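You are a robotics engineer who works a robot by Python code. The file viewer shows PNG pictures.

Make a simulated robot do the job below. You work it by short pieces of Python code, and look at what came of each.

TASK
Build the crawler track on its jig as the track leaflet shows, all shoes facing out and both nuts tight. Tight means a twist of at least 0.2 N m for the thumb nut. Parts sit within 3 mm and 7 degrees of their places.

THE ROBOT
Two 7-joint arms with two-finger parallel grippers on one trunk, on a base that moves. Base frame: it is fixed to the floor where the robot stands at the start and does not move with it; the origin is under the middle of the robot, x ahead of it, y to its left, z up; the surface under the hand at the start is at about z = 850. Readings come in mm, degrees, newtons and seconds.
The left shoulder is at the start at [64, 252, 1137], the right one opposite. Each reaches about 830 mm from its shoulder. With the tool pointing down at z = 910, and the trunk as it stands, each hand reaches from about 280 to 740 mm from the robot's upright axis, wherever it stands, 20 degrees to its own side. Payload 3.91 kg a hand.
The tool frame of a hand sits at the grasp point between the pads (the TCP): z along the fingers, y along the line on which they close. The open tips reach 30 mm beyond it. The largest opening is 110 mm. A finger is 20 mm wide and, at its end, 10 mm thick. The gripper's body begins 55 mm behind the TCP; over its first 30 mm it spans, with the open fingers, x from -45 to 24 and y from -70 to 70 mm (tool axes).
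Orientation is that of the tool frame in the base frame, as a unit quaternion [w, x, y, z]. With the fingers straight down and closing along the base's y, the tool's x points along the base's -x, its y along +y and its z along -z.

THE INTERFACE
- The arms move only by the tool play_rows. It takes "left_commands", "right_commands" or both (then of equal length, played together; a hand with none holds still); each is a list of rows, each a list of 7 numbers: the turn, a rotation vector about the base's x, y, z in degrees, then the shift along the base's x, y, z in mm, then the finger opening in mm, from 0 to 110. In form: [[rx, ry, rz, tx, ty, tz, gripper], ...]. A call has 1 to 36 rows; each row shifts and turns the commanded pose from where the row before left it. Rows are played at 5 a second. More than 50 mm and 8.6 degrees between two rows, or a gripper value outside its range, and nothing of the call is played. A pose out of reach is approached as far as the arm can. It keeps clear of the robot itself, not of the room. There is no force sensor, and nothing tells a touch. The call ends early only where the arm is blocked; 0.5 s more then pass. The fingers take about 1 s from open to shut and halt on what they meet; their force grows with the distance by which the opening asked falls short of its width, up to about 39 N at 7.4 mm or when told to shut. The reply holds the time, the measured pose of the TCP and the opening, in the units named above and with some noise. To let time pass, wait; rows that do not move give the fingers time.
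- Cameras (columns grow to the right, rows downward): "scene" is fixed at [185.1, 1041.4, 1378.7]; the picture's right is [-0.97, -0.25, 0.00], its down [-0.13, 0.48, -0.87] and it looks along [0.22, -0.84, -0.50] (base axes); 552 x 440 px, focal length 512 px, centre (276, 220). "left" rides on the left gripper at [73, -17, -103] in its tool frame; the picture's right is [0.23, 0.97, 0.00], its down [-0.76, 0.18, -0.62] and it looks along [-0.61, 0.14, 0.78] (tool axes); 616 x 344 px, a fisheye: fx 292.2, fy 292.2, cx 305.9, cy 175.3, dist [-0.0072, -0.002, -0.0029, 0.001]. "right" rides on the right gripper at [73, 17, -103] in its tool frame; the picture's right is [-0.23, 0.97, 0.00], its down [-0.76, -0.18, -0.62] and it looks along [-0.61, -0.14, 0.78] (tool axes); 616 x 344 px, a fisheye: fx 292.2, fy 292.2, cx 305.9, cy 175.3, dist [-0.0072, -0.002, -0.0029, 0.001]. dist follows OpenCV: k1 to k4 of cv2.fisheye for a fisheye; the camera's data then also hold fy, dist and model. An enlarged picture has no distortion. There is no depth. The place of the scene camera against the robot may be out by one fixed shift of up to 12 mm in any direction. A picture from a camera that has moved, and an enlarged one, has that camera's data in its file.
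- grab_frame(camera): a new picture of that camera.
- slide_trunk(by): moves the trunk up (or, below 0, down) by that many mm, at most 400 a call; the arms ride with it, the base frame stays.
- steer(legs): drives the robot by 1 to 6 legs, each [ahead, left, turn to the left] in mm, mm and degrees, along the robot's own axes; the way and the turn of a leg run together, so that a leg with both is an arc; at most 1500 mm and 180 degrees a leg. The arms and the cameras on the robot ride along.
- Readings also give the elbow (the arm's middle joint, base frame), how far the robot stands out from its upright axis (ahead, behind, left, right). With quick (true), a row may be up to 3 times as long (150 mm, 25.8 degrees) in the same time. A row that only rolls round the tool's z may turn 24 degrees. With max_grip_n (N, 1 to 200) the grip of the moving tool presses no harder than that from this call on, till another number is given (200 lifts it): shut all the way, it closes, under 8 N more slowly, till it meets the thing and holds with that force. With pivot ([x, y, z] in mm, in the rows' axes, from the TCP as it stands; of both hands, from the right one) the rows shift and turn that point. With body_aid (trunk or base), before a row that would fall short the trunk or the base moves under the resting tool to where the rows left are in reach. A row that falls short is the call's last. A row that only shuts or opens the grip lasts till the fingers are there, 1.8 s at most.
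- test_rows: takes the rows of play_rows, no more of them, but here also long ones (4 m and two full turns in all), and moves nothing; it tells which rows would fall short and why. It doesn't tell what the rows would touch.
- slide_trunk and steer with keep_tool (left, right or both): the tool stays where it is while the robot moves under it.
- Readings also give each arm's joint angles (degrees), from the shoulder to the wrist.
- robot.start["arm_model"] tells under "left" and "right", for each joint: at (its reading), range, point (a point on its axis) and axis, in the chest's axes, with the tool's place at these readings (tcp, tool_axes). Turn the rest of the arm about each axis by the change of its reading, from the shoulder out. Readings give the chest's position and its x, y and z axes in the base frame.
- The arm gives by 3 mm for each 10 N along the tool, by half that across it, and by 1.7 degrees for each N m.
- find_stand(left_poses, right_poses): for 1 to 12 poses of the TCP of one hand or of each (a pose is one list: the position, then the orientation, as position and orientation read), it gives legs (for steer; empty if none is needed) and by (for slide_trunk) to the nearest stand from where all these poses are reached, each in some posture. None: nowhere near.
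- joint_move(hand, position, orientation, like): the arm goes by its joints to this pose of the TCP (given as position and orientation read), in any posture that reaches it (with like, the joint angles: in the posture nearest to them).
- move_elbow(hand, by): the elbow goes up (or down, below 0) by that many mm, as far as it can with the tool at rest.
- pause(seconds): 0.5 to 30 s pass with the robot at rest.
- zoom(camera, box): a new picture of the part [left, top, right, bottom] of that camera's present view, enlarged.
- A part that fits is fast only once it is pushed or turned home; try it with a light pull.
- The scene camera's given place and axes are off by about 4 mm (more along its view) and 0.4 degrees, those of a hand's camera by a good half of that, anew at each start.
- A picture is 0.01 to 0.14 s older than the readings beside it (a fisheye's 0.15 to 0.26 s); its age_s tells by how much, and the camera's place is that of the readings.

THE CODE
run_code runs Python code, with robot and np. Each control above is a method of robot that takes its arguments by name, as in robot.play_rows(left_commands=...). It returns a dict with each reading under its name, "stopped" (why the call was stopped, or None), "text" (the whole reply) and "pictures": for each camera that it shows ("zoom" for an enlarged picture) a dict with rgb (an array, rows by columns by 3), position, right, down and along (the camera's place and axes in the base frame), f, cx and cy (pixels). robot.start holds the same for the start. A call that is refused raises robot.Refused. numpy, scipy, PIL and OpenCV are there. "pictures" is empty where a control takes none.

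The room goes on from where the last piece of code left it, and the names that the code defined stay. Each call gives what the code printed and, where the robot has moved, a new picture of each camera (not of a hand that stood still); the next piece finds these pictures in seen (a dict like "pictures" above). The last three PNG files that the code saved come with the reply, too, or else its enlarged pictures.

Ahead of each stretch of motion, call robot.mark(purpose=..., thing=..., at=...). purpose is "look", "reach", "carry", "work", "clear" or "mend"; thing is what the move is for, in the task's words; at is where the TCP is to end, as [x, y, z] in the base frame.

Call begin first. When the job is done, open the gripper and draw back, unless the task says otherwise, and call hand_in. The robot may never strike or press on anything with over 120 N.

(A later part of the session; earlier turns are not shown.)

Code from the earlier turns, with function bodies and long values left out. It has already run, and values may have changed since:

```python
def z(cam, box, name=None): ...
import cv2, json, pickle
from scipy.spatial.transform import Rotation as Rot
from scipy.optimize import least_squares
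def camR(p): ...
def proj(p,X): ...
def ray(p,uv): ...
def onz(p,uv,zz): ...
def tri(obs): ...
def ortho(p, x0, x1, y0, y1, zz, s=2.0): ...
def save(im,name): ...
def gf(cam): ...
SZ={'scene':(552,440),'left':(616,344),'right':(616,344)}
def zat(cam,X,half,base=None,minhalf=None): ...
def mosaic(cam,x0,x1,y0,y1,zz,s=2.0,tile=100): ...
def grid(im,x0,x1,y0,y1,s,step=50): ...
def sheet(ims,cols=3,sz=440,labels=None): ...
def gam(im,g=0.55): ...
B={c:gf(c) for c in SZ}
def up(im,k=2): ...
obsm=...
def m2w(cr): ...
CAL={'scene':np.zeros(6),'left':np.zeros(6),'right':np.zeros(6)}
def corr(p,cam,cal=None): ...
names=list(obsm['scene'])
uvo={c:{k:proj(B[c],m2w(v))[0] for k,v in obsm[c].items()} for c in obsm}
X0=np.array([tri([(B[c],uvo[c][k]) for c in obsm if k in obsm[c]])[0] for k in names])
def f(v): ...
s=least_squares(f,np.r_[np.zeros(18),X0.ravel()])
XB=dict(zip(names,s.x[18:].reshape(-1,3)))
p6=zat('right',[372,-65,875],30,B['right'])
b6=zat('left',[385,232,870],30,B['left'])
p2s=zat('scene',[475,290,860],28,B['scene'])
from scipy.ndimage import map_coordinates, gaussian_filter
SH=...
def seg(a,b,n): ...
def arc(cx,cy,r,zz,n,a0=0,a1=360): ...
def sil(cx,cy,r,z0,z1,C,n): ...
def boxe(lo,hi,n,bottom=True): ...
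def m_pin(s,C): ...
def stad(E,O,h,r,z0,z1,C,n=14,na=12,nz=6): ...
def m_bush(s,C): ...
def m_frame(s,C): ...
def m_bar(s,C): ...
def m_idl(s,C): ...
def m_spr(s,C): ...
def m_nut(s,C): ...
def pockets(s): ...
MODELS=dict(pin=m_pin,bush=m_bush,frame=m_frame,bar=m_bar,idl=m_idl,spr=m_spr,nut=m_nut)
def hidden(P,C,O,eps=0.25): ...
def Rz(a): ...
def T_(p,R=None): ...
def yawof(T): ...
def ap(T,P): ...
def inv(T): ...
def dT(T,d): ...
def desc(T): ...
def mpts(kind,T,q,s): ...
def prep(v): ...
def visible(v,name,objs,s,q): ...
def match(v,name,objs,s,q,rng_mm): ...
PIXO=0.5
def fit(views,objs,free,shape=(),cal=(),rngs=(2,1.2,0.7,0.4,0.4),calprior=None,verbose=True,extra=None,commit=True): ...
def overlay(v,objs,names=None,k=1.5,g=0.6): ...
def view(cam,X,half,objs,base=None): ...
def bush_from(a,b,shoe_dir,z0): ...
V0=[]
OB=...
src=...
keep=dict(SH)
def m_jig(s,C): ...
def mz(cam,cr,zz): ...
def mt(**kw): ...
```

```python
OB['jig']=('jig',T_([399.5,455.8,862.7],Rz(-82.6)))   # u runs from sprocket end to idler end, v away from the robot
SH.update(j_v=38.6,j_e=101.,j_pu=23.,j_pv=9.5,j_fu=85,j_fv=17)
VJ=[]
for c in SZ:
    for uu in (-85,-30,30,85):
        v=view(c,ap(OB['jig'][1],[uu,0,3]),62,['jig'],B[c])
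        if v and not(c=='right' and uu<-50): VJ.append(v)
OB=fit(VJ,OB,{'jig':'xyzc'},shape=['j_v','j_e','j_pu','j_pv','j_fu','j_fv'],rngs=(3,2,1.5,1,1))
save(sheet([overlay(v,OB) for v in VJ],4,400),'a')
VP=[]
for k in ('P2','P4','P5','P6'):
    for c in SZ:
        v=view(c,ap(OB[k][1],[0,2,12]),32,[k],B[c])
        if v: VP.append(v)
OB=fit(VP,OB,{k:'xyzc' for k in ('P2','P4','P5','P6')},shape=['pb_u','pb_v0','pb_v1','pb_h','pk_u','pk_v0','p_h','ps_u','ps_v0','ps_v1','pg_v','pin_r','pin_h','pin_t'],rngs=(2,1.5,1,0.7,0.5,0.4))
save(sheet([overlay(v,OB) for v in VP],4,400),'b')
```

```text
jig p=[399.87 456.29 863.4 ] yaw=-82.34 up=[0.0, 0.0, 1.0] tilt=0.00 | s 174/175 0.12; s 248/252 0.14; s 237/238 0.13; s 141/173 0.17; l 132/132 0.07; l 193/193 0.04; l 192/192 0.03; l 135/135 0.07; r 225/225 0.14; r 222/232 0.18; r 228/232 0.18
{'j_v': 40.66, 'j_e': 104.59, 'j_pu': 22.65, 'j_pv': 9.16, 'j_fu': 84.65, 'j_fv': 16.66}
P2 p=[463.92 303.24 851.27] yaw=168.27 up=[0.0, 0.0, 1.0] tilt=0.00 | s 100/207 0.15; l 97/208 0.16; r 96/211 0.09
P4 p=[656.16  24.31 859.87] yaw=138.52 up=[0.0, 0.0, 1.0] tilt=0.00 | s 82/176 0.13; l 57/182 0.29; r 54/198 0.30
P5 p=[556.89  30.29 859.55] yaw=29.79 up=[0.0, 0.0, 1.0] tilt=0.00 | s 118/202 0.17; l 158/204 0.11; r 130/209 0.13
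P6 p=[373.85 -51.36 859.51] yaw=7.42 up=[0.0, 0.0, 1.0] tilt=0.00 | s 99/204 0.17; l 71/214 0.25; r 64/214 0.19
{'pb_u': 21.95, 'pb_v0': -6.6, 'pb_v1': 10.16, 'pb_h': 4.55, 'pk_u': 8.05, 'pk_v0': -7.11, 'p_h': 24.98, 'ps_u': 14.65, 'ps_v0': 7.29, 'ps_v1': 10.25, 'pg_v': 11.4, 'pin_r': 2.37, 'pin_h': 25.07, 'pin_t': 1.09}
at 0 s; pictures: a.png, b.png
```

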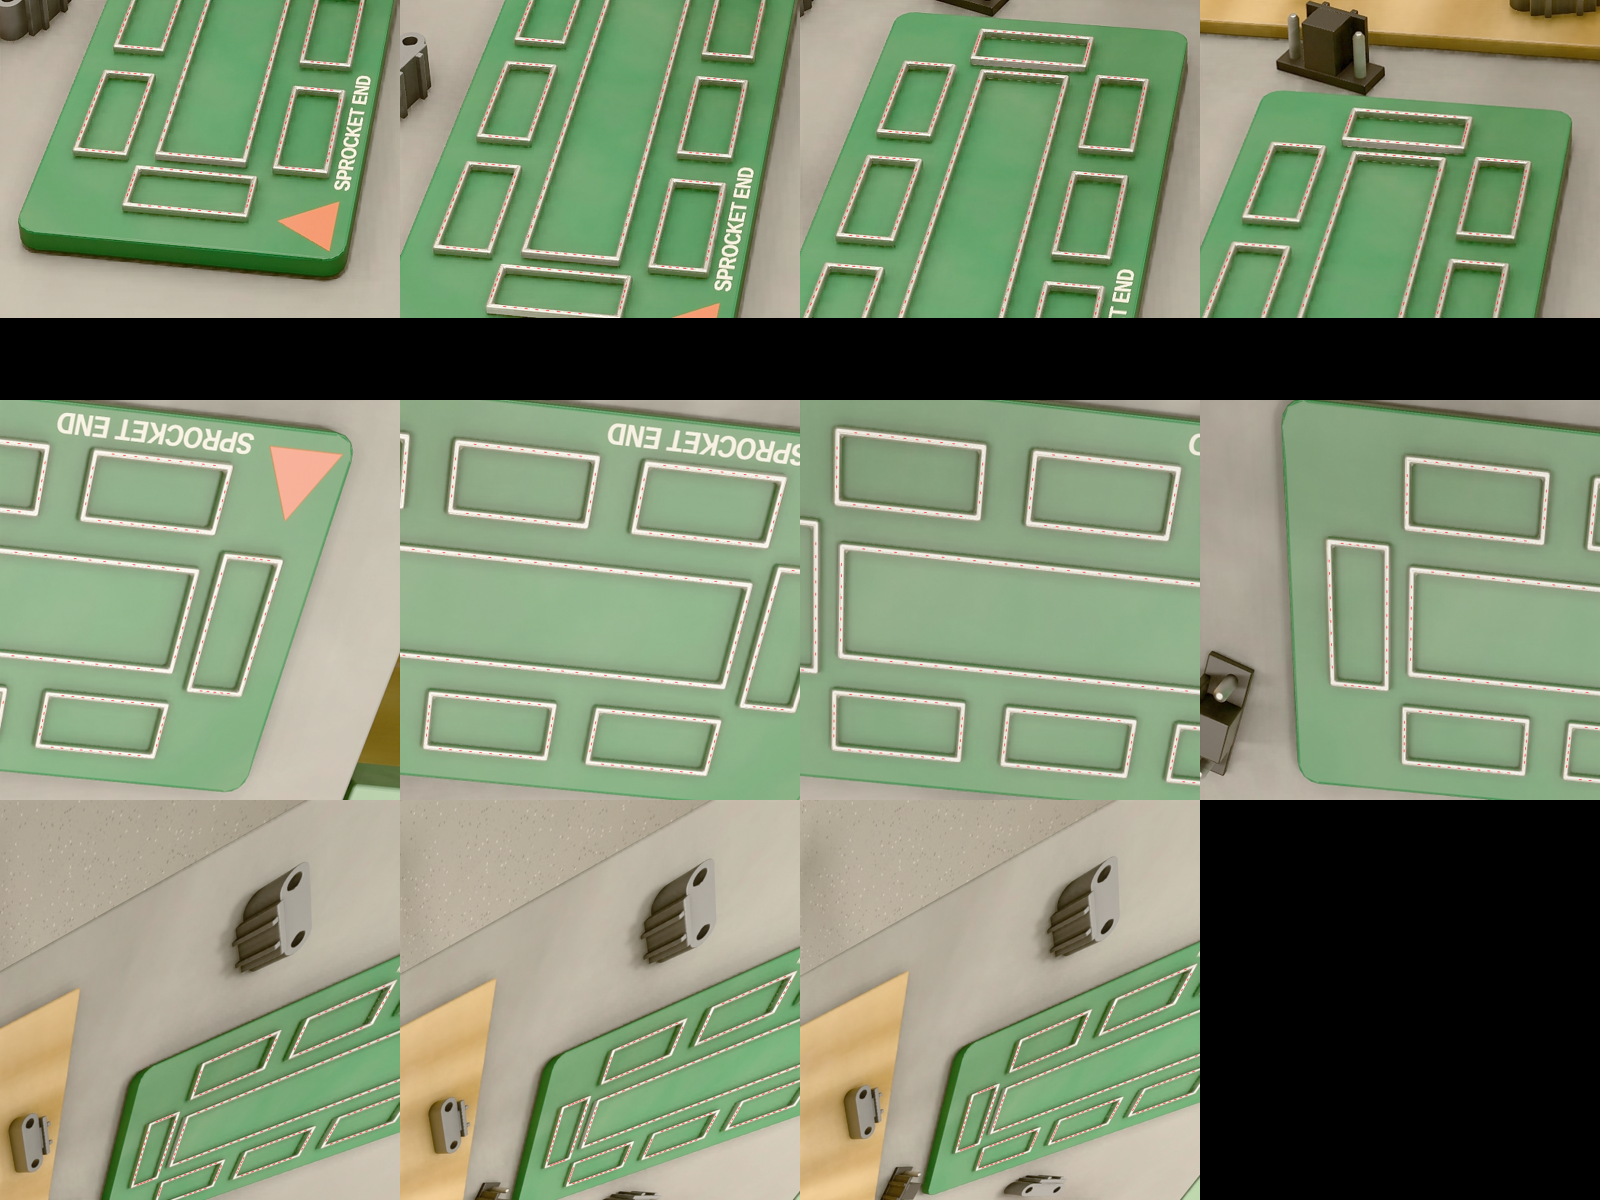

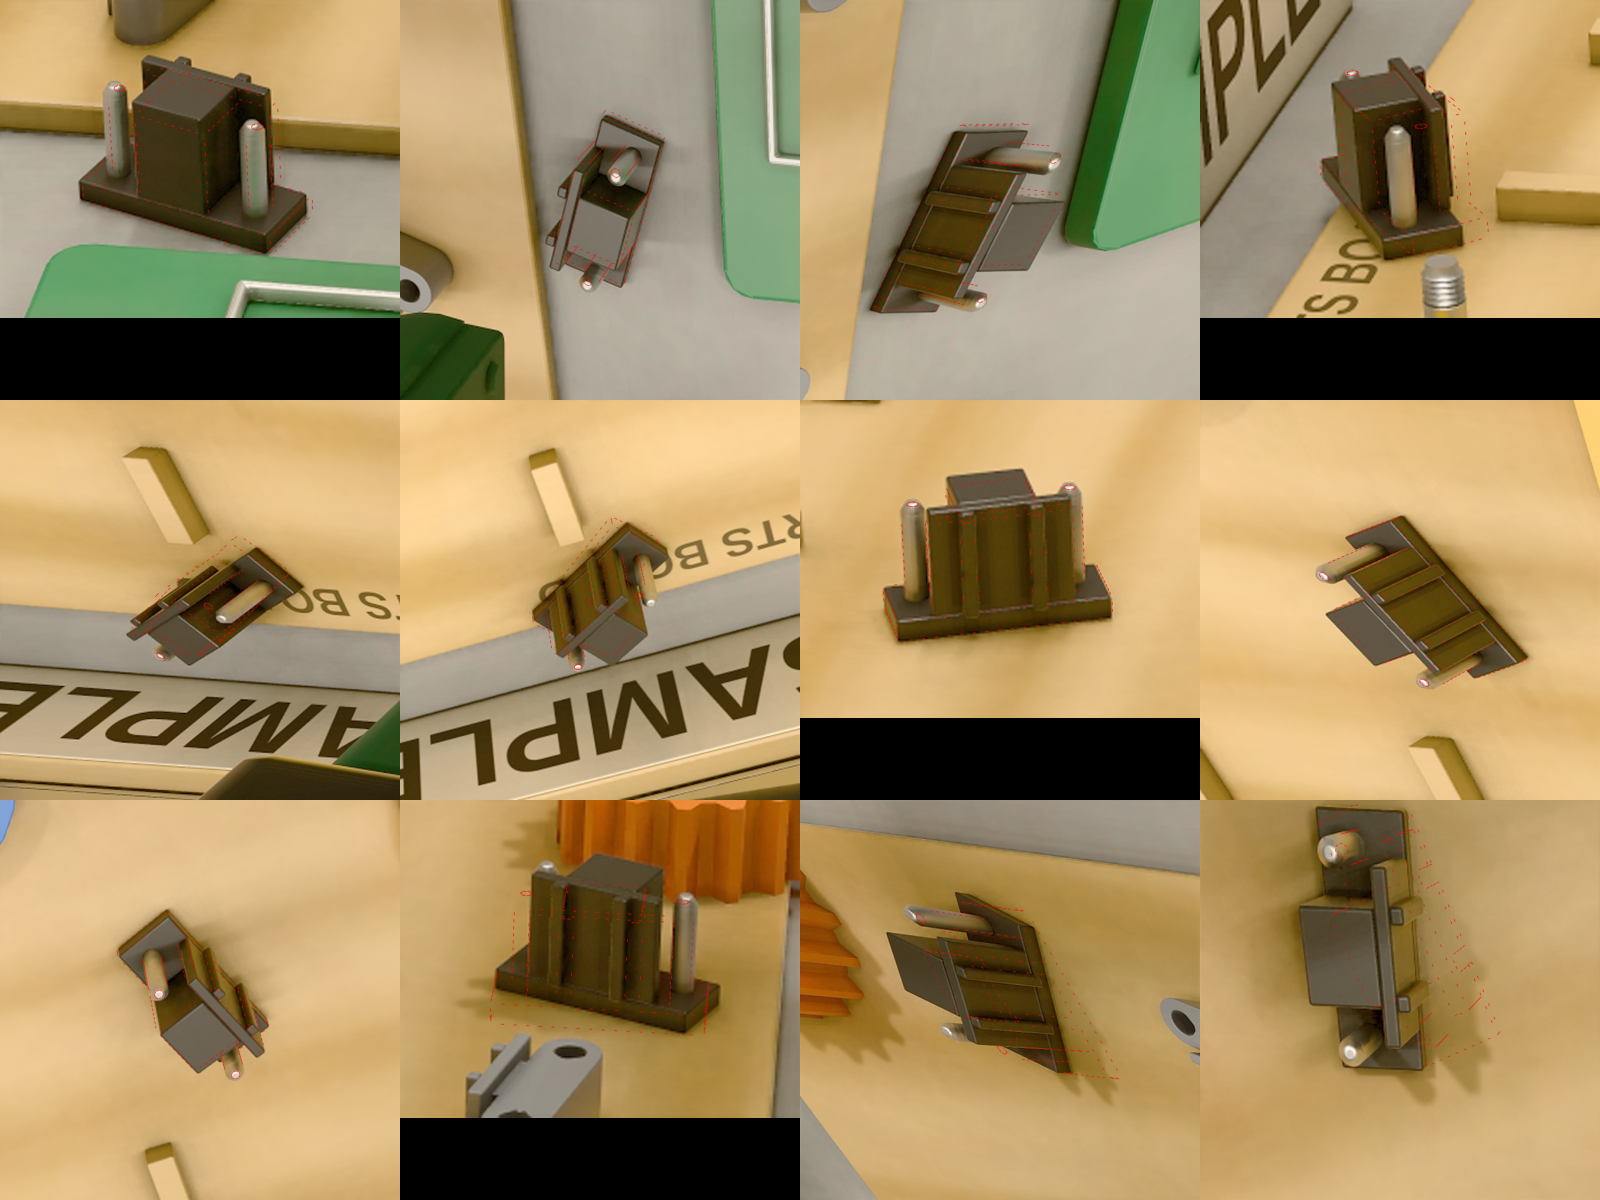

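```python
def spx(v,xy,sz=400):
    h,w=v['pic']['rgb'].shape[:2]; k=max(h,w)/sz
    return (corr(v['pic'],v['cam']),(np.array(xy,float)%sz)*k)
pk={'P2':[[(115,85),(592,284),(980,302)],[(253,124),(616,179),(1055,163)]],
'P4':[[(1351,73),(161,655),(578,667)],[(1397,130),(222,618),(650,602)]],
'P5':[[(912,503),(1423,683),(235,1075)],[(1070,487),(1323,575),(159,993)]],
'P6':[[(547,865),(948,1030),(1350,1053)],[(687,897),(912,914),(1329,852)]]}
sdir={'P2':(0,-1),'P4':(-1,-1),'P5':(0,1),'P6':(0,1)}
for i,k in enumerate(('P2','P4','P5','P6')):
    t=[tri([spx(VP[3*i+j],xy) for j,xy in enumerate(tip)]) for tip in pk[k]]
    print(k,t)
    OB[k]=('pin',bush_from(t[0][0],t[1][0],sdir[k],851.2 if k=='P2' else 859.3))
SH.update(pb_u=22,pb_v0=-6.5,pb_v1=10.5,pb_h=4,pk_u=8,pk_v0=-6.5,p_h=26,ps_u=14.5,ps_v0=8,ps_v1=10.5,pg_v=12.8,pin_r=2.5,pin_h=25.5,pin_t=1.2)
OB=fit(VP,OB,{k:'xyzc' for k in ('P2','P4','P5','P6')},shape=['pb_u','pb_v0','pb_v1','pb_h','pk_u','pk_v0','p_h','ps_u','ps_v0','ps_v1','pg_v','pin_r','pin_h','pin_t'],rngs=(1,0.7,0.5,0.4))
save(sheet([overlay(v,OB) for v in VP],4,400),'b')
```

```text
P2 [(array([480.42, 300.35, 876.45]), array([0.7 , 0.9 , 0.55])), (array([449.34, 306.53, 876.84]), array([0.21, 0.34, 0.17]))]
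P4 [(array([668.33,  13.65, 884.79]), array([0.25, 0.21, 0.05])), (array([647.95,  37.75, 884.85]), array([0.26, 0.11, 0.35]))]
P5 [(array([570.79,  38.07, 884.83]), array([0.16, 0.04, 0.15])), (array([542.65,  22.37, 884.75]), array([0.24, 0.15, 0.1 ]))]
P6 [(array([388.33, -64.18, 884.67]), array([0.2 , 0.43, 0.25])), (array([357.51, -55.68, 884.65]), array([0.17, 0.27, 0.13]))]
P2 p=[465.2  303.17 851.25] yaw=168.02 up=[0.0, 0.0, 1.0] tilt=0.00 | s 160/206 0.07; l 174/215 0.11; r 158/210 0.09
P4 p=[658.43  25.66 859.53] yaw=130.04 up=[0.0, 0.0, 1.0] tilt=0.00 | s 134/185 0.13; l 106/177 0.16; r 122/200 0.12
P5 p=[556.93  30.22 859.38] yaw=29.54 up=[0.0, 0.0, 1.0] tilt=0.00 | s 152/201 0.14; l 144/202 0.13; r 151/201 0.12
P6 p=[373.19 -60.15 859.21] yaw=-14.96 up=[0.0, 0.0, 1.0] tilt=0.00 | s 154/198 0.08; l 114/201 0.17; r 192/222 0.08
{'pb_u': 21.9, 'pb_v0': -6.39, 'pb_v1': 10.3, 'pb_h': 4.52, 'pk_u': 7.9, 'pk_v0': -6.44, 'p_h': 26.33, 'ps_u': 14.38, 'ps_v0': 7.94, 'ps_v1': 10.43, 'pg_v': 12.95, 'pin_r': 2.48, 'pin_h': 25.14, 'pin_t': 1.06}
at 0 s; pictures: b.png
```

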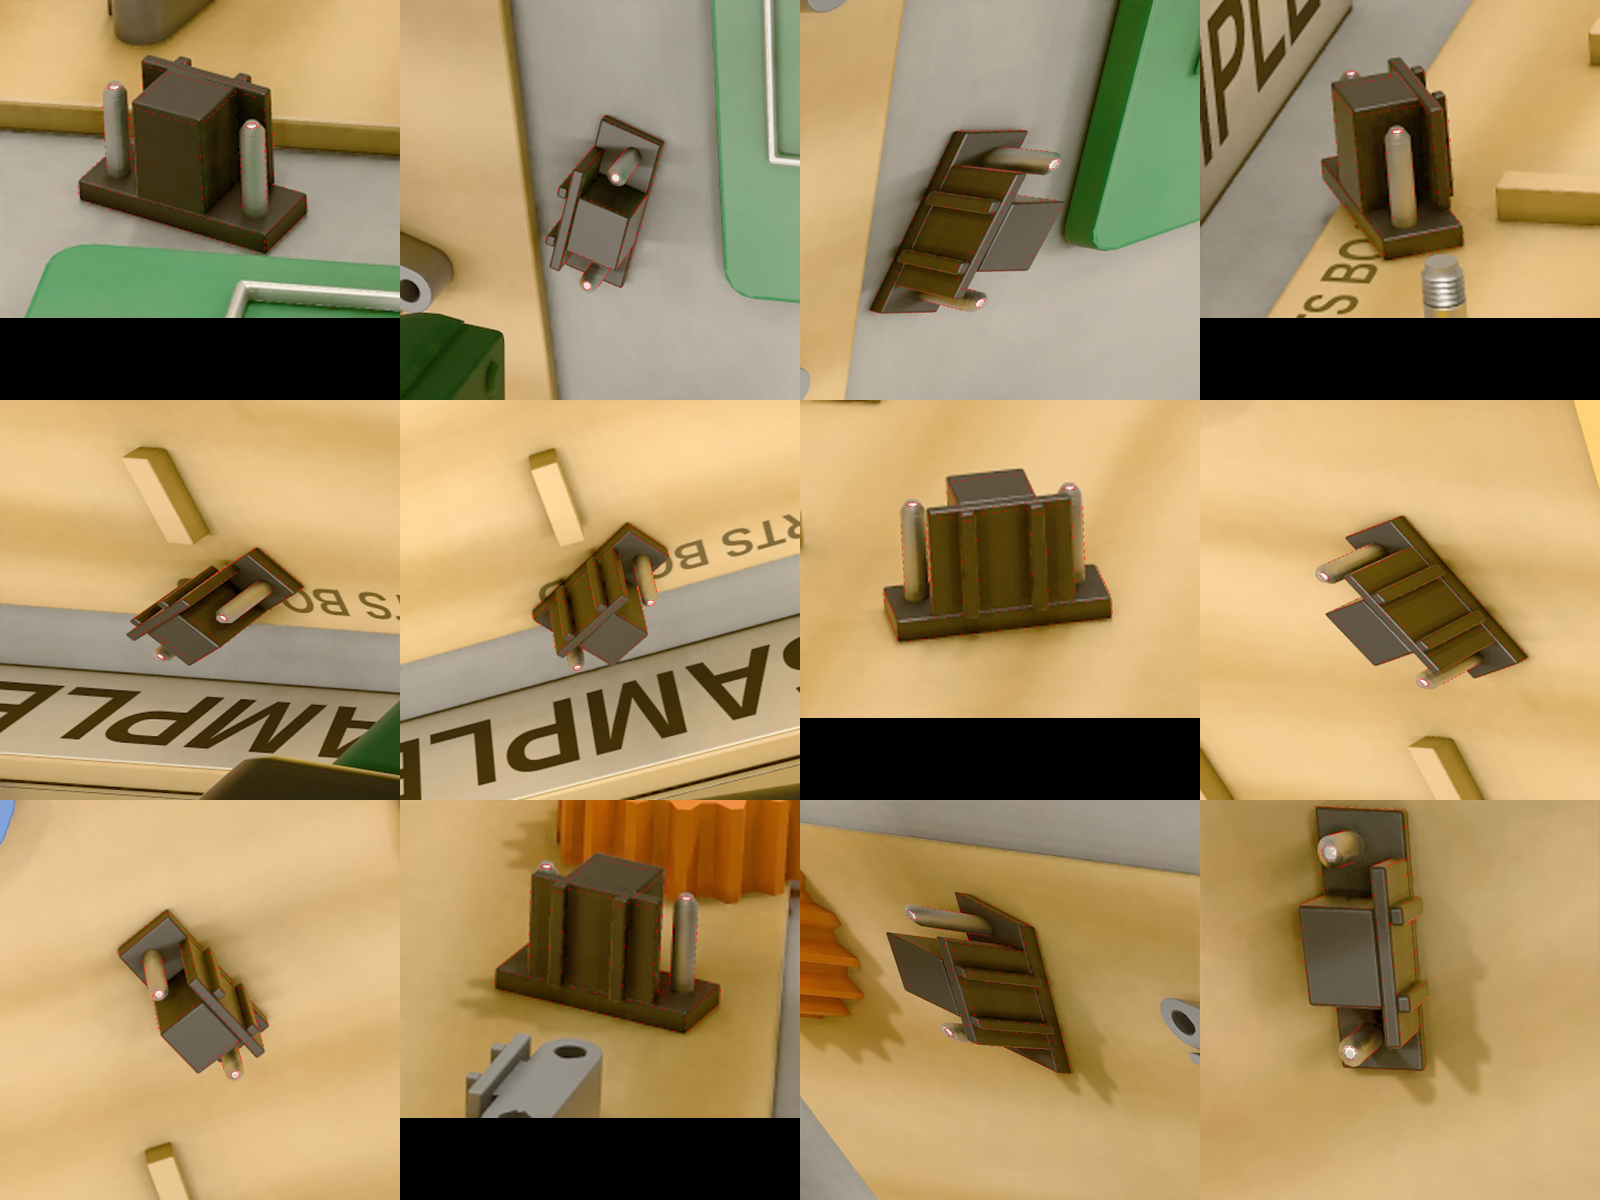

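```python
a=np.array([583.57,252.29,0]);b=np.array([600.1,126.25,0])
OB['frame']=('frame',T_((a+b)/2+[0.6,0.2,859.3],Rz(np.degrees(np.arctan2((b-a)[1],(b-a)[0])))))
SH.update(f_u=84,f_v=16,st_h=44.5,ax_h=29)
OB['bar']=('bar',T_([460,104.8,859.3],Rz(0.6)))
OB['idl']=('idl',T_([478.2,-30.3,859.3])); OB['spr']=('spr',T_([370.2,-138.3,859.3]))
VF=[]
for c in SZ:
    for uu in (-55,0,55):
        if c=='scene' or (c,uu) in (('right',-55),('left',55),('right',55)):
            v=view(c,ap(OB['frame'][1],[uu,0,20]),45,['frame'],B[c]); VF.append(v)
VO=[]
for k,h in (('bar',90),('idl',45),('spr',48)):
    for c in SZ:
        v=view(c,ap(OB[k][1],[0,0,10]),h,[k],B[c])
        if v: VO.append(v)
save(sheet([overlay(v,OB) for v in VF],3,520),'a')
save(sheet([overlay(v,OB) for v in VO],3,500),'b')
```

```text
at 0 s; pictures: a.png, b.png
```

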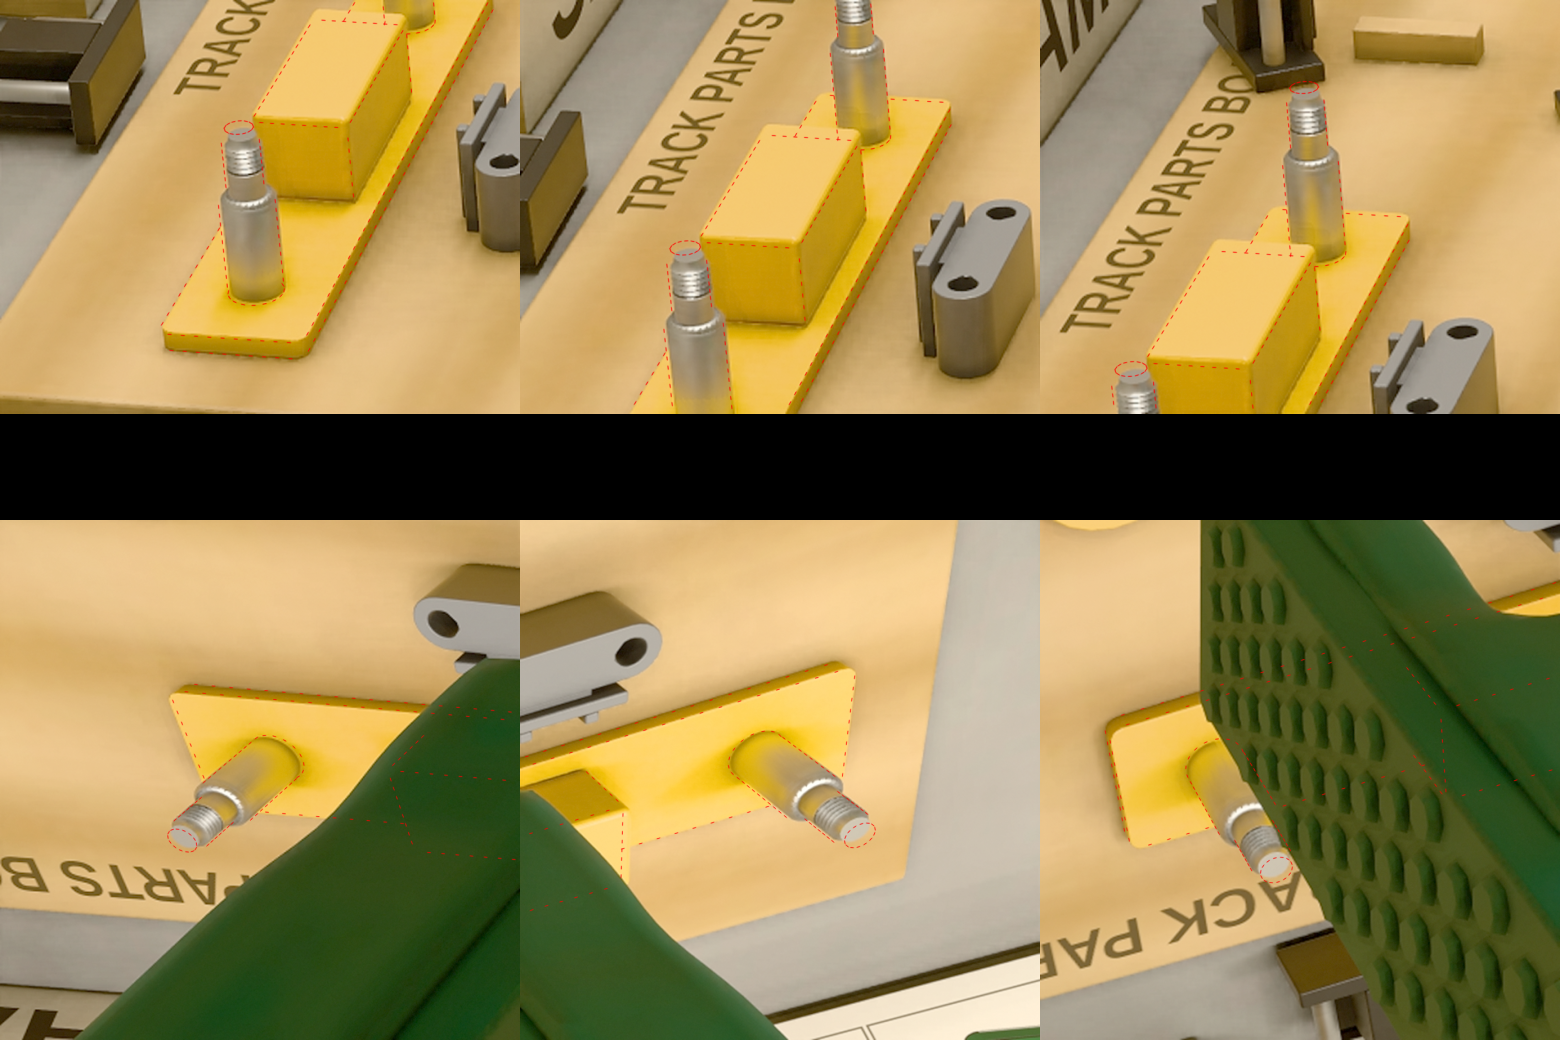

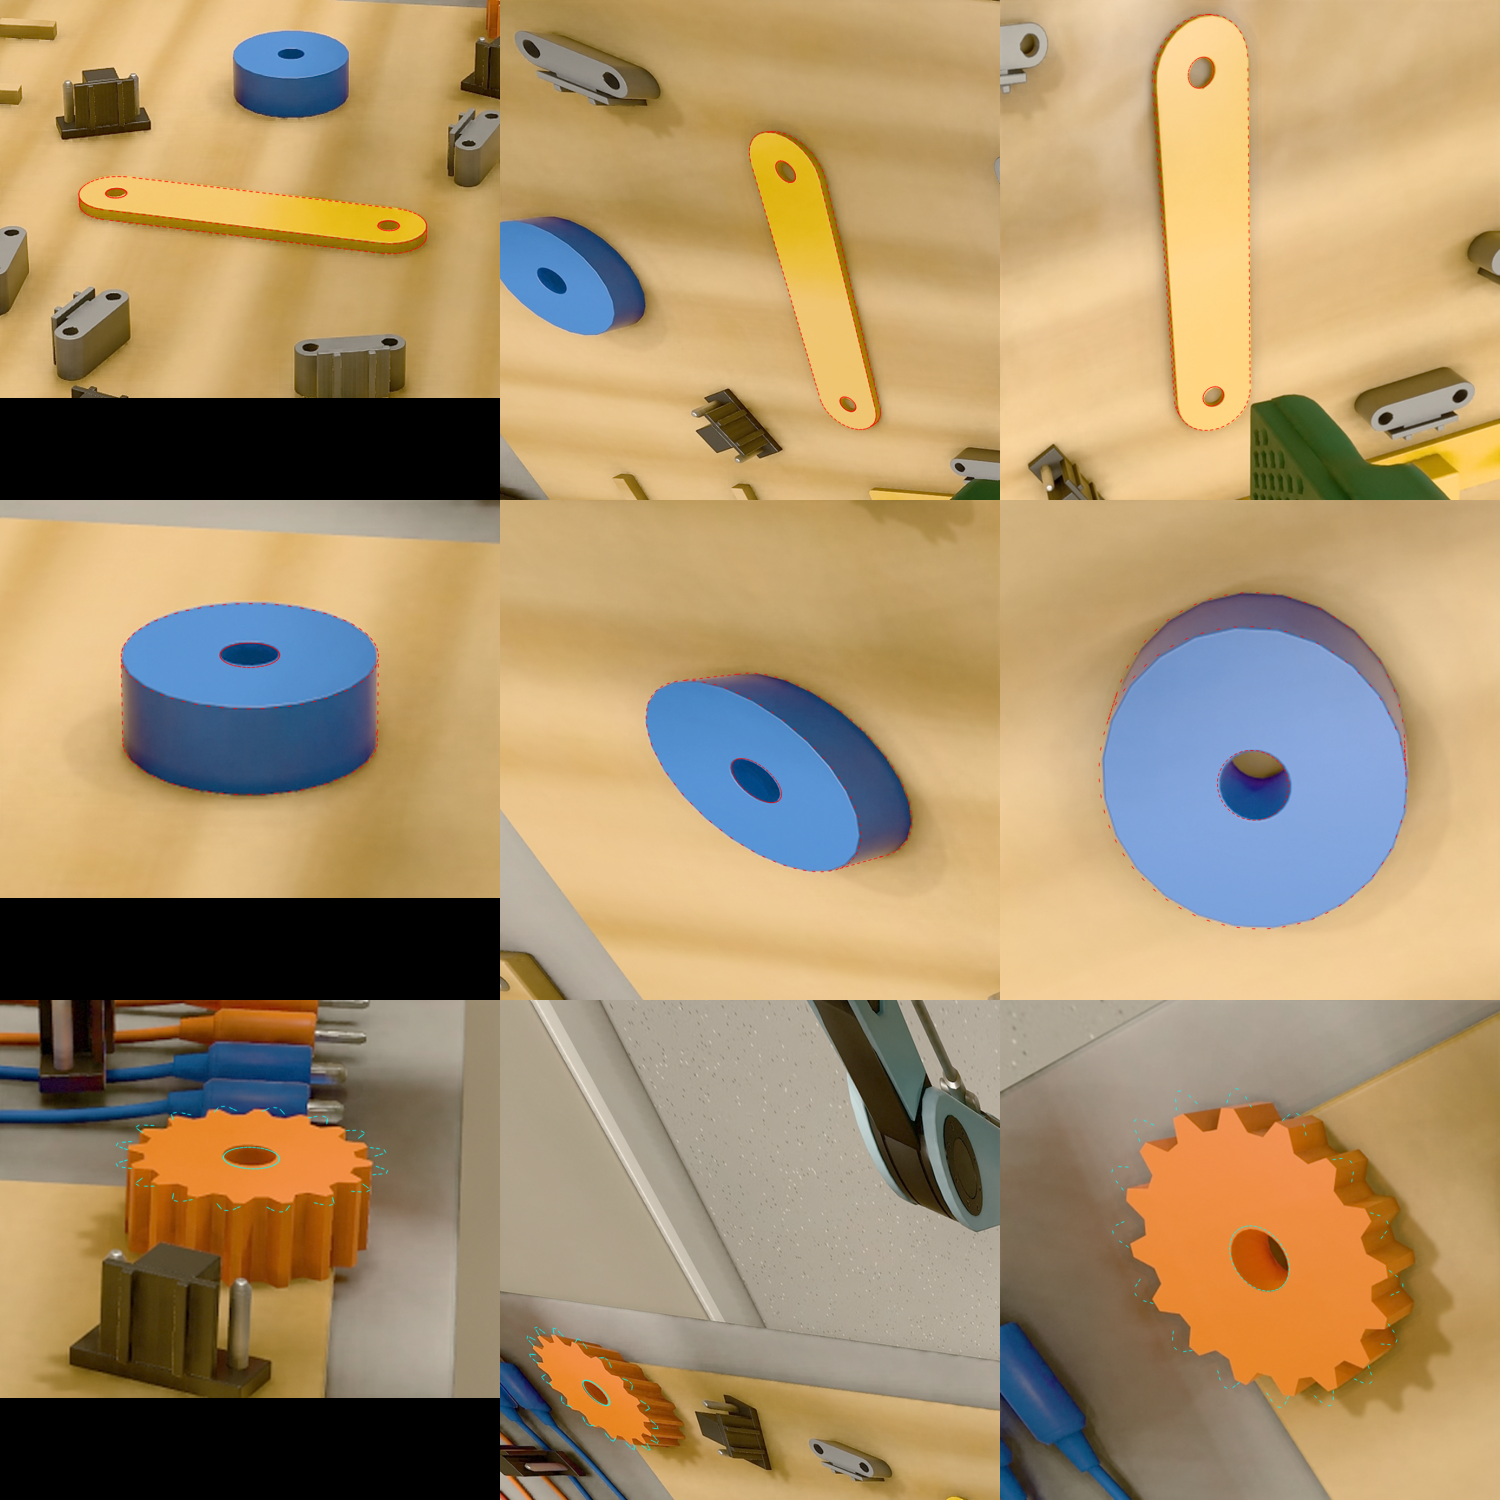

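```python
SH.update(fk_u=27,fk_v=10.5,ax_r=5.7,st_r=3.7,st_h=43.7,s_r=30,s_r0=26.5,s_t=0.9,s_b=3.0,i_r=28.7)
VF2=[VF[0],VF[1],VF[2],VF[4]]
OB=fit(VF2,OB,{'frame':'xyc'},shape=['f_u','f_v','f_h','fk_u','fk_v','fk_h','ax_r','st_r','st_h'],rngs=(1.5,1,0.7,0.5))
OB=fit(VO[:6],OB,{'bar':'xyc','idl':'xy'},shape=['t_r','t_h','t_hr','i_r','w_h','w_hr'],rngs=(1,0.7,0.5))
best=None
for a in np.arange(0,22.5,4):
    o=dict(OB);o['spr']=('spr',T_(OB['spr'][1][:3,3],Rz(a)))
    o=fit([VO[8]],o,{'spr':'xyc'},rngs=(1,0.7),verbose=False); n=int(fit.info['spr'][0].split()[1].split('/')[0])
    if best is None or n>best[0]: best=(n,o['spr'])
OB['spr']=best[1]
OB=fit([VO[6],VO[8]],OB,{'spr':'xyzabc'},shape=['s_r','s_r0','s_t','s_b'],rngs=(1,0.7,0.5))
save(sheet([overlay(v,OB) for v in VF2+[VO[6],VO[8]]],3,520),'a')
rest={'P1':(275,570,865),'P3':(680,150,862),'P7':(665,-160,872),'P8':(437,-248,870),'B7':(474,-218,865),'B8':(310,375,862),'N1':(688,-233,870),'N2':(548,-305,862)}
VR={}
for k,X in rest.items():
    for c in SZ:
        try: v=view(c,X,34 if k[0]!='N' else 24,[k],B[c])
        except Exception as e: v=None
        if v: VR[k,c]=v
ks=list(VR)
save(sheet([gam(VR[k]['pic']['rgb']) for k in ks[:12]],4,400,ks[:12]),'b')
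save(sheet([gam(VR[k]['pic']['rgb']) for k in ks[12:]],4,400,ks[12:]),'c')
```

```text
frame p=[592.11 189.33 859.3 ] yaw=-82.32 up=[0.0, 0.0, 1.0] tilt=0.00 | s 219/233 0.06; s 211/223 0.05; s 169/178 0.07; r 110/135 0.06
{'f_u': 84.1, 'f_v': 15.95, 'f_h': 4.7, 'fk_u': 26.47, 'fk_v': 10.92, 'fk_h': 25.92, 'ax_r': 5.93, 'st_r': 3.95, 'st_h': 42.82}
bar p=[460.09 105.11 859.3 ] yaw=0.56 up=[0.0, 0.0, 1.0] tilt=0.00 | s 216/231 0.08; l 190/230 0.06; r 185/226 0.10
idl p=[478.14 -29.96 859.3 ] yaw=0.00 up=[0.0, 0.0, 1.0] tilt=0.00 | s 138/148 0.09; l 112/147 0.14; r 125/144 0.11
{'t_r': 16.87, 't_h': 5.57, 't_hr': 4.59, 'i_r': 28.69, 'w_h': 21.56, 'w_hr': 6.58}
spr p=[ 370.6  -138.12  859.48] yaw=5.28 up=[-0.002, 0.001, 1.0] tilt=0.12 | s 116/120 0.05; r 119/120 0.03
{'s_r': 29.51, 's_r0': 26.41, 's_t': 1.35, 's_b': 2.86}
at 0 s; pictures: a.png, b.png, c.png
```

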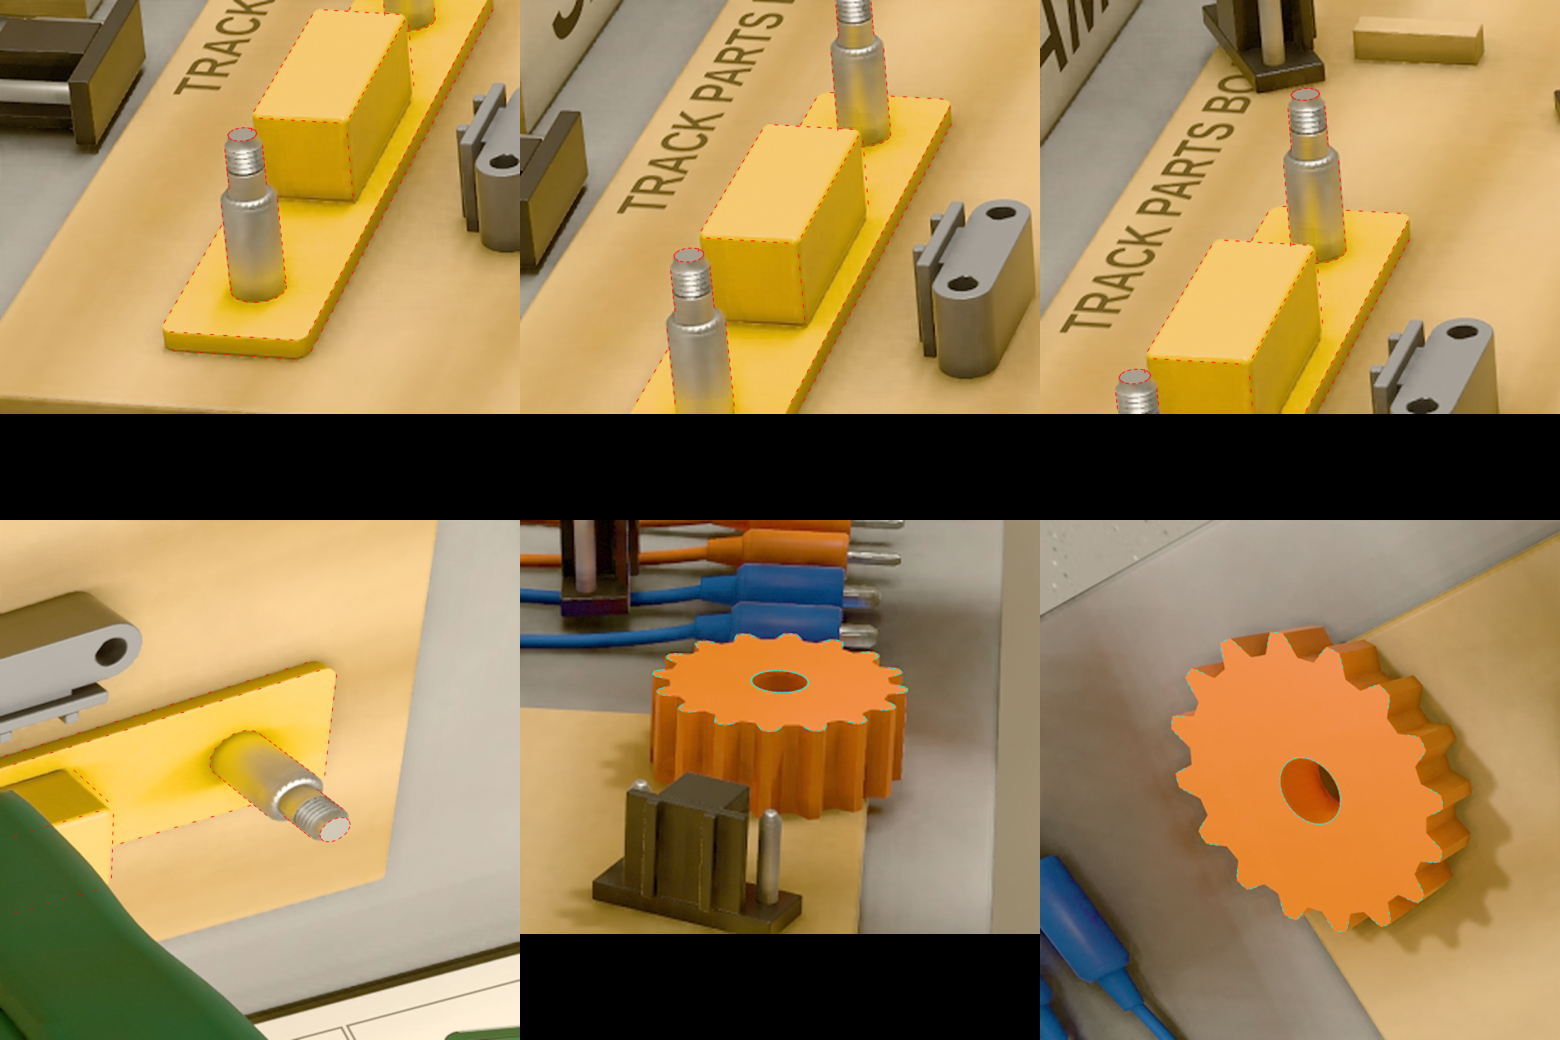

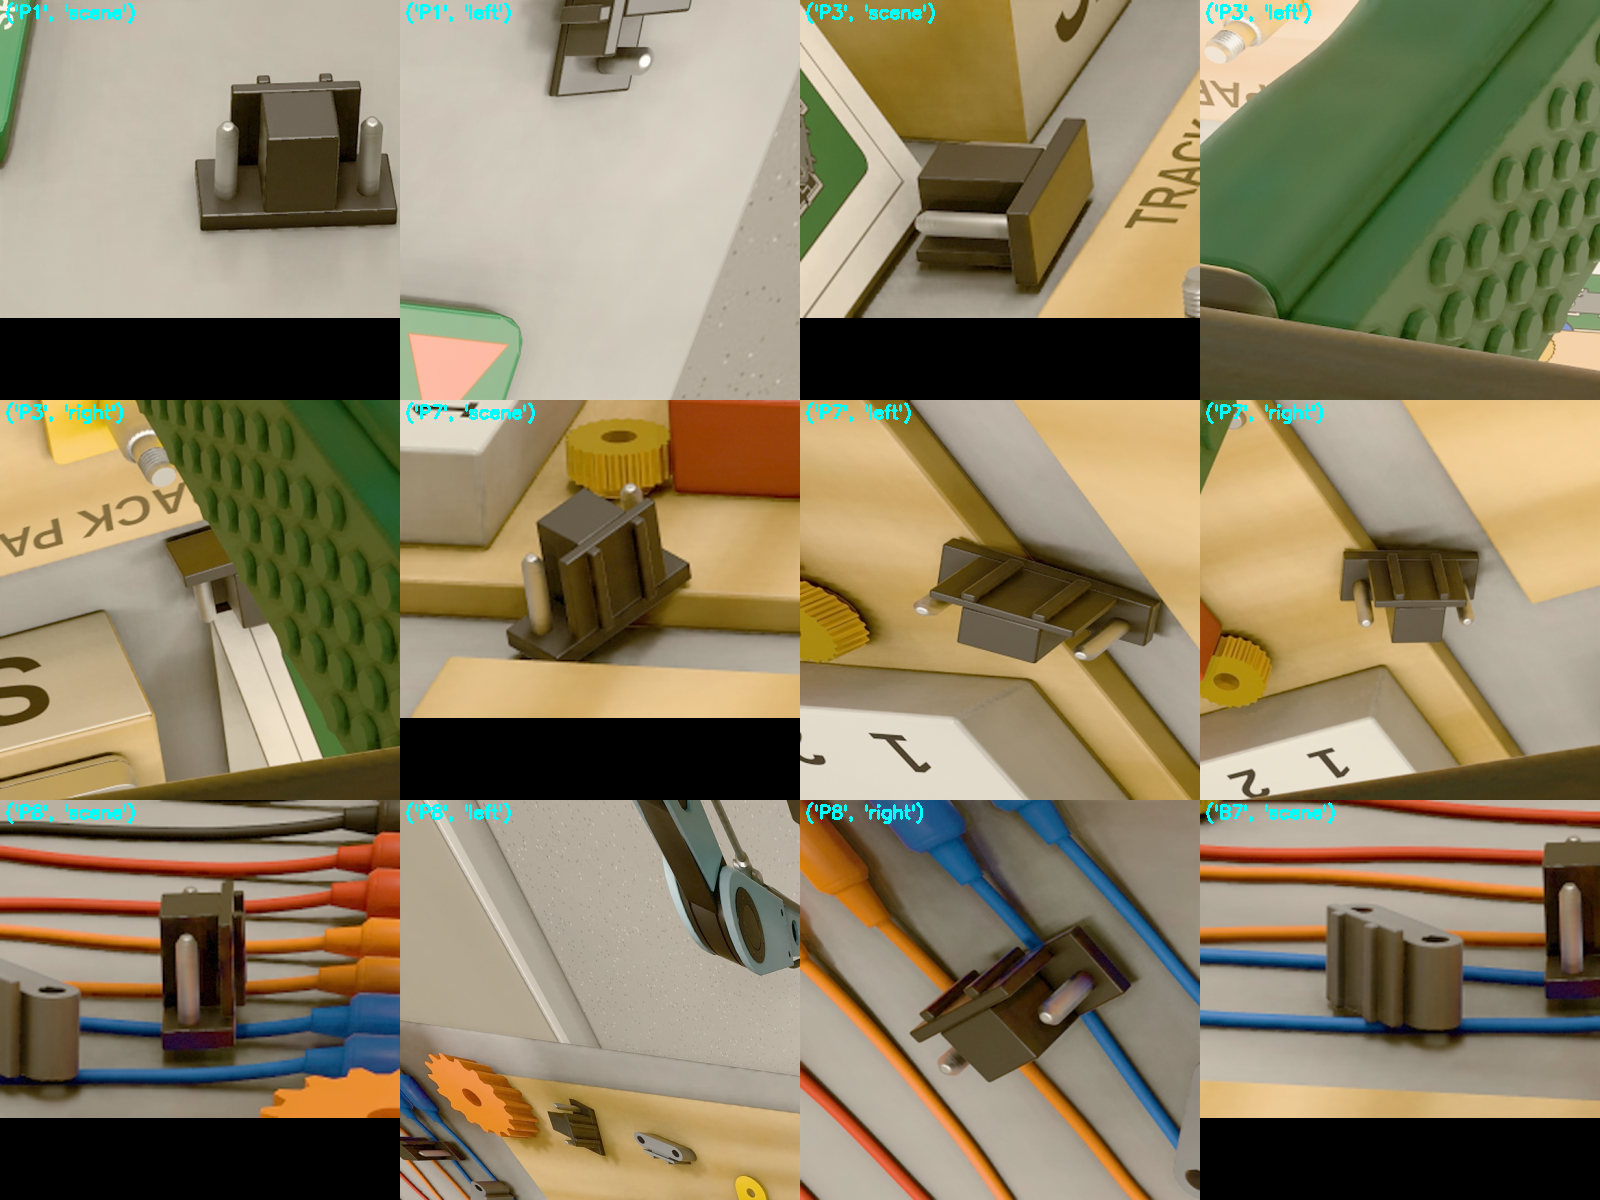

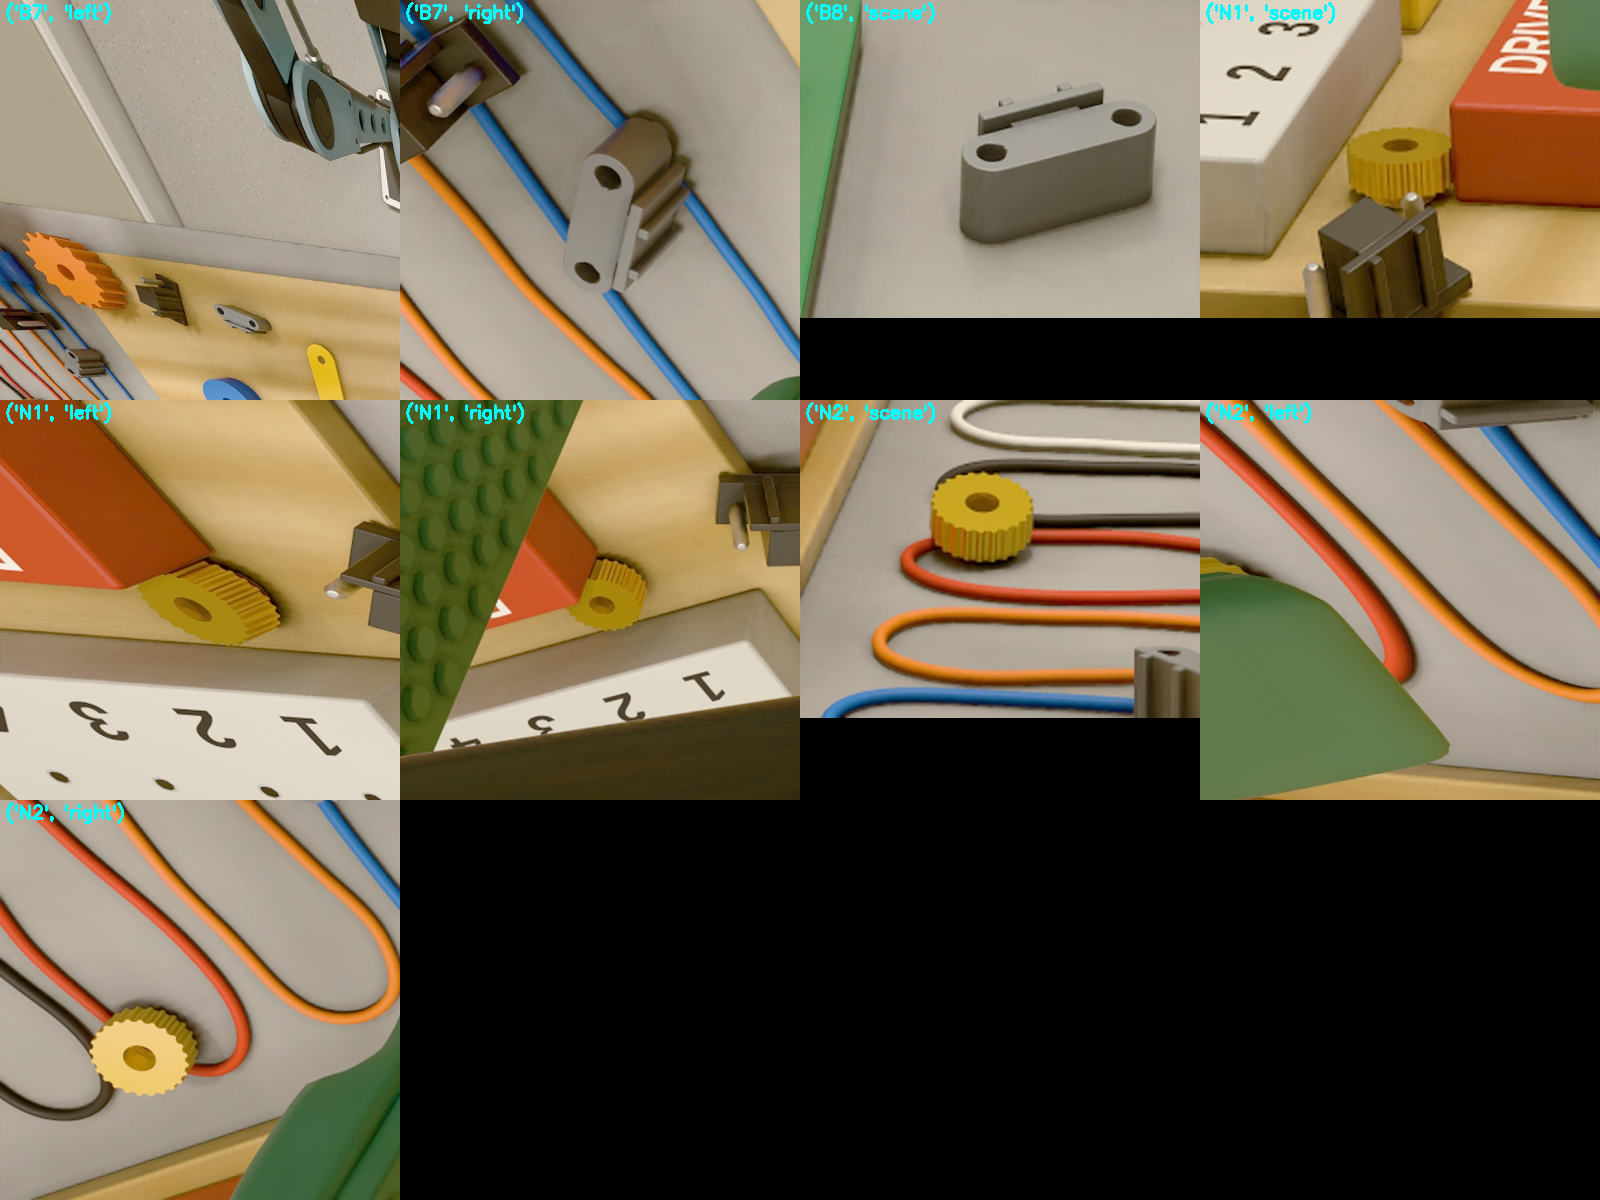

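```python
def pnp(T0,obs,dofs='xyzabc'):
    ii=['xyzabc'.index(c) for c in dofs]
    def mk(x): d=np.zeros(6);d[ii]=x;return dT(T0,d)
    def f(x):
        T=mk(x);return np.concatenate([proj(q,ap(T,P))[0]-uv for (q,uv),P in obs]+[x*0.01])
    s=least_squares(f,np.zeros(len(ii)));return mk(s.x)
def o_(k,c,xy,P): return (spx(VR[k,c],xy),P)
SH.update(pb_u=22,pb_v0=-6.5,pb_v1=10.5,pb_h=4.5,pk_u=8,pk_v0=-6.5,p_h=26.4,ps_u=14.5,ps_v0=8,ps_v1=10.5,pg_v=13,pin_r=2.5,pin_h=25.3,pin_t=1.1,pg_u=7,pg_w=1.5)
tp=lambda g:[16*g,0,25.4]; hb=lambda g:[16*g,0,19.6]
OB['P1']=('pin',pnp(T_([270,570,851.2],Rz(180)),[o_('P1','scene',(228,126),tp(-1)),o_('P1','scene',(372,121),tp(1)),o_('P1','scene',(200,231),[-22,-6.5,0]),o_('P1','left',(644,61),tp(-1))],'xyc'))
R3=np.array([[0,-1,0],[0,0,-1],[1,0,0]]).T
OB['P3']=('pin',pnp(T_([668,150,864.3],R3),[o_('P3','scene',a,b) for a,b in (((917,224),tp(-1)),((1007,213),(-22,-6.5,4.5)),((1028,214),(-22,-6.5,0)),((1034,286),(-22,10.5,0)),((1086,121),(22,-6.5,0)),((1065,119),(22,-6.5,4.5)),((918,179),(-8,-6.5,26.5)),((937,143),(8,-6.5,26.5)))],'xyc'))
OB['P7']=('pin',pnp(T_([660,-165,858],Rz(50)),[o_('P7','scene',(531,559),tp(1)),o_('P7','scene',(631,490),tp(-1)),o_('P7','left',(1082,654),tp(1)),o_('P7','left',(921,608),tp(-1)),o_('P7','right',(1467,621),tp(1)),o_('P7','right',(1366,622),tp(-1)),o_('P7','scene',(508,628),(22,-6.5,4.5)),o_('P7','scene',(557,647),(22,10.5,4.5)),o_('P7','scene',(690,563),(-22,10.5,4.5))]))
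OB['P8']=('pin',pnp(T_([437,-248,855],Rz(100)),[o_('P8','scene',(186,938),tp(1)),o_('P8','scene',(191,890),tp(-1)),o_('P8','right',(1047,1018),tp(1)),o_('P8','right',(946,1068),tp(-1)),o_('P8','scene',(163,1032),(22,-6.5,4.5)),o_('P8','scene',(234,1033),(22,10.5,4.5)),o_('P8','scene',(161,895),(8,-6.5,26.5))]))
OB['B7']=('bush',pnp(T_([474,-218,855],Rz(-42)),[o_('B7','scene',(1436,939),hb(-1)),o_('B7','scene',(1361,909),hb(1)),o_('B7','right',(607,177),hb(-1)),o_('B7','right',(587,270),hb(1)),o_('B7','right',(633,205),(-14.5,8,21)),o_('B7','scene',(1440,1030),(-17,4,0))]))
OB['B8']=('bush',pnp(T_([310,375,851.2],Rz(-150)),[o_('B8','scene',(991,153),hb(-1)),o_('B8','scene',(1126,117),hb(1))],'xyc'))
for k in ('P1','P3','P7','P8','B7','B8'): print(k,desc(OB[k][1]))
n1=tri([spx(VR['N1','scene'],(1400,146)),spx(VR['N1','left'],(192,609)),spx(VR['N1','right'],(601,604))]);n2=tri([spx(VR['N2','scene'],(982,502)),spx(VR['N2','right'],(139,1057))]);print(n1,n2)
SH.update(n_r=12.5,n_h=12,n_z0=3,n_hr=4.2)
OB['N1']=('nut',T_(n1[0]-[0,0,12]));OB['N2']=('nut',T_(n2[0]-[0,2,12],Rot.from_euler('x',-10,degrees=True).as_matrix()))
use=[k for k in VR if k not in (('P3','left'),('P3','right'),('P8','left'),('B7','left'),('N2','left'))]
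OB=fit([VR[k] for k in use]+V0,OB,{'P1':'xyc','P3':'xyabc','P7':'xyzabc','P8':'xyzabc','B7':'xyzabc','B8':'xyc','N1':'xyzab','N2':'xyzab'},shape=['n_r','n_z0','n_hr','bs_h','bs_v0','bs_v1','bg_v'],rngs=(1.5,1,0.7,0.5,0.4))
save(sheet([overlay(VR[k],OB) for k in use],4,400,use),'b')
```

```text
P1 p=[253.8  565.45 851.2 ] yaw=-163.16 up=[0.0, 0.0, 1.0] tilt=0.00
P3 p=[659.27 164.94 864.3 ] yaw=-79.91 up=[0.985, 0.175, 0.0] tilt=90.00
P7 p=[ 667.32 -160.6   859.76] yaw=62.98 up=[-0.051, 0.289, 0.956] tilt=17.07
P8 p=[ 439.26 -247.59  857.26] yaw=100.80 up=[0.013, -0.009, 1.0] tilt=0.90
B7 p=[ 471.65 -219.78  853.33] yaw=-43.46 up=[0.172, 0.004, 0.985] tilt=9.92
B8 p=[297.29 375.   851.2 ] yaw=-142.09 up=[0.0, 0.0, 1.0] tilt=0.00
(array([ 687.  , -231.72,  874.32]), array([0.39, 0.73, 0.54])) (array([ 560.  , -333.01,  866.03]), array([0.29, 0.29]))
P1 p=[253.62 565.77 851.2 ] yaw=-162.64 up=[0.0, 0.0, 1.0] tilt=0.00 | s 155/202 0.08; l 48/108 0.25
P3 p=[658.92 164.63 864.3 ] yaw=-80.03 up=[0.985, 0.173, -0.0] tilt=90.01 | s 129/165 0.07
P7 p=[ 667.   -160.6   860.31] yaw=62.23 up=[-0.026, 0.298, 0.954] tilt=17.42 | s 108/198 0.16; l 106/205 0.20; r 148/212 0.13
P8 p=[ 438.7  -249.69  856.6 ] yaw=100.45 up=[0.061, 0.033, 0.998] tilt=3.99 | s 121/176 0.15; r 135/175 0.09
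B7 p=[ 473.11 -217.9   853.12] yaw=-43.76 up=[0.093, -0.065, 0.994] tilt=6.53 | s 83/154 0.17; r 81/177 0.17
B8 p=[297.13 375.13 851.2 ] yaw=-142.36 up=[0.0, 0.0, 1.0] tilt=0.00 | s 158/158 0.05
N1 p=[ 687.06 -231.14  862.31] yaw=0.00 up=[0.0, -0.002, 1.0] tilt=0.10 | s 97/119 0.08; l 44/123 0.23; r 86/122 0.14
N2 p=[ 561.78 -336.13  854.31] yaw=0.14 up=[-0.125, 0.24, 0.963] tilt=15.70 | s 104/123 0.08; r 97/122 0.08
{'n_r': 12.6, 'n_z0': 2.94, 'n_hr': 4.3, 'bs_h': 22.5, 'bs_v0': 7.58, 'bs_v1': 10.38, 'bg_v': 12.87}
at 0 s; pictures: b.png
```

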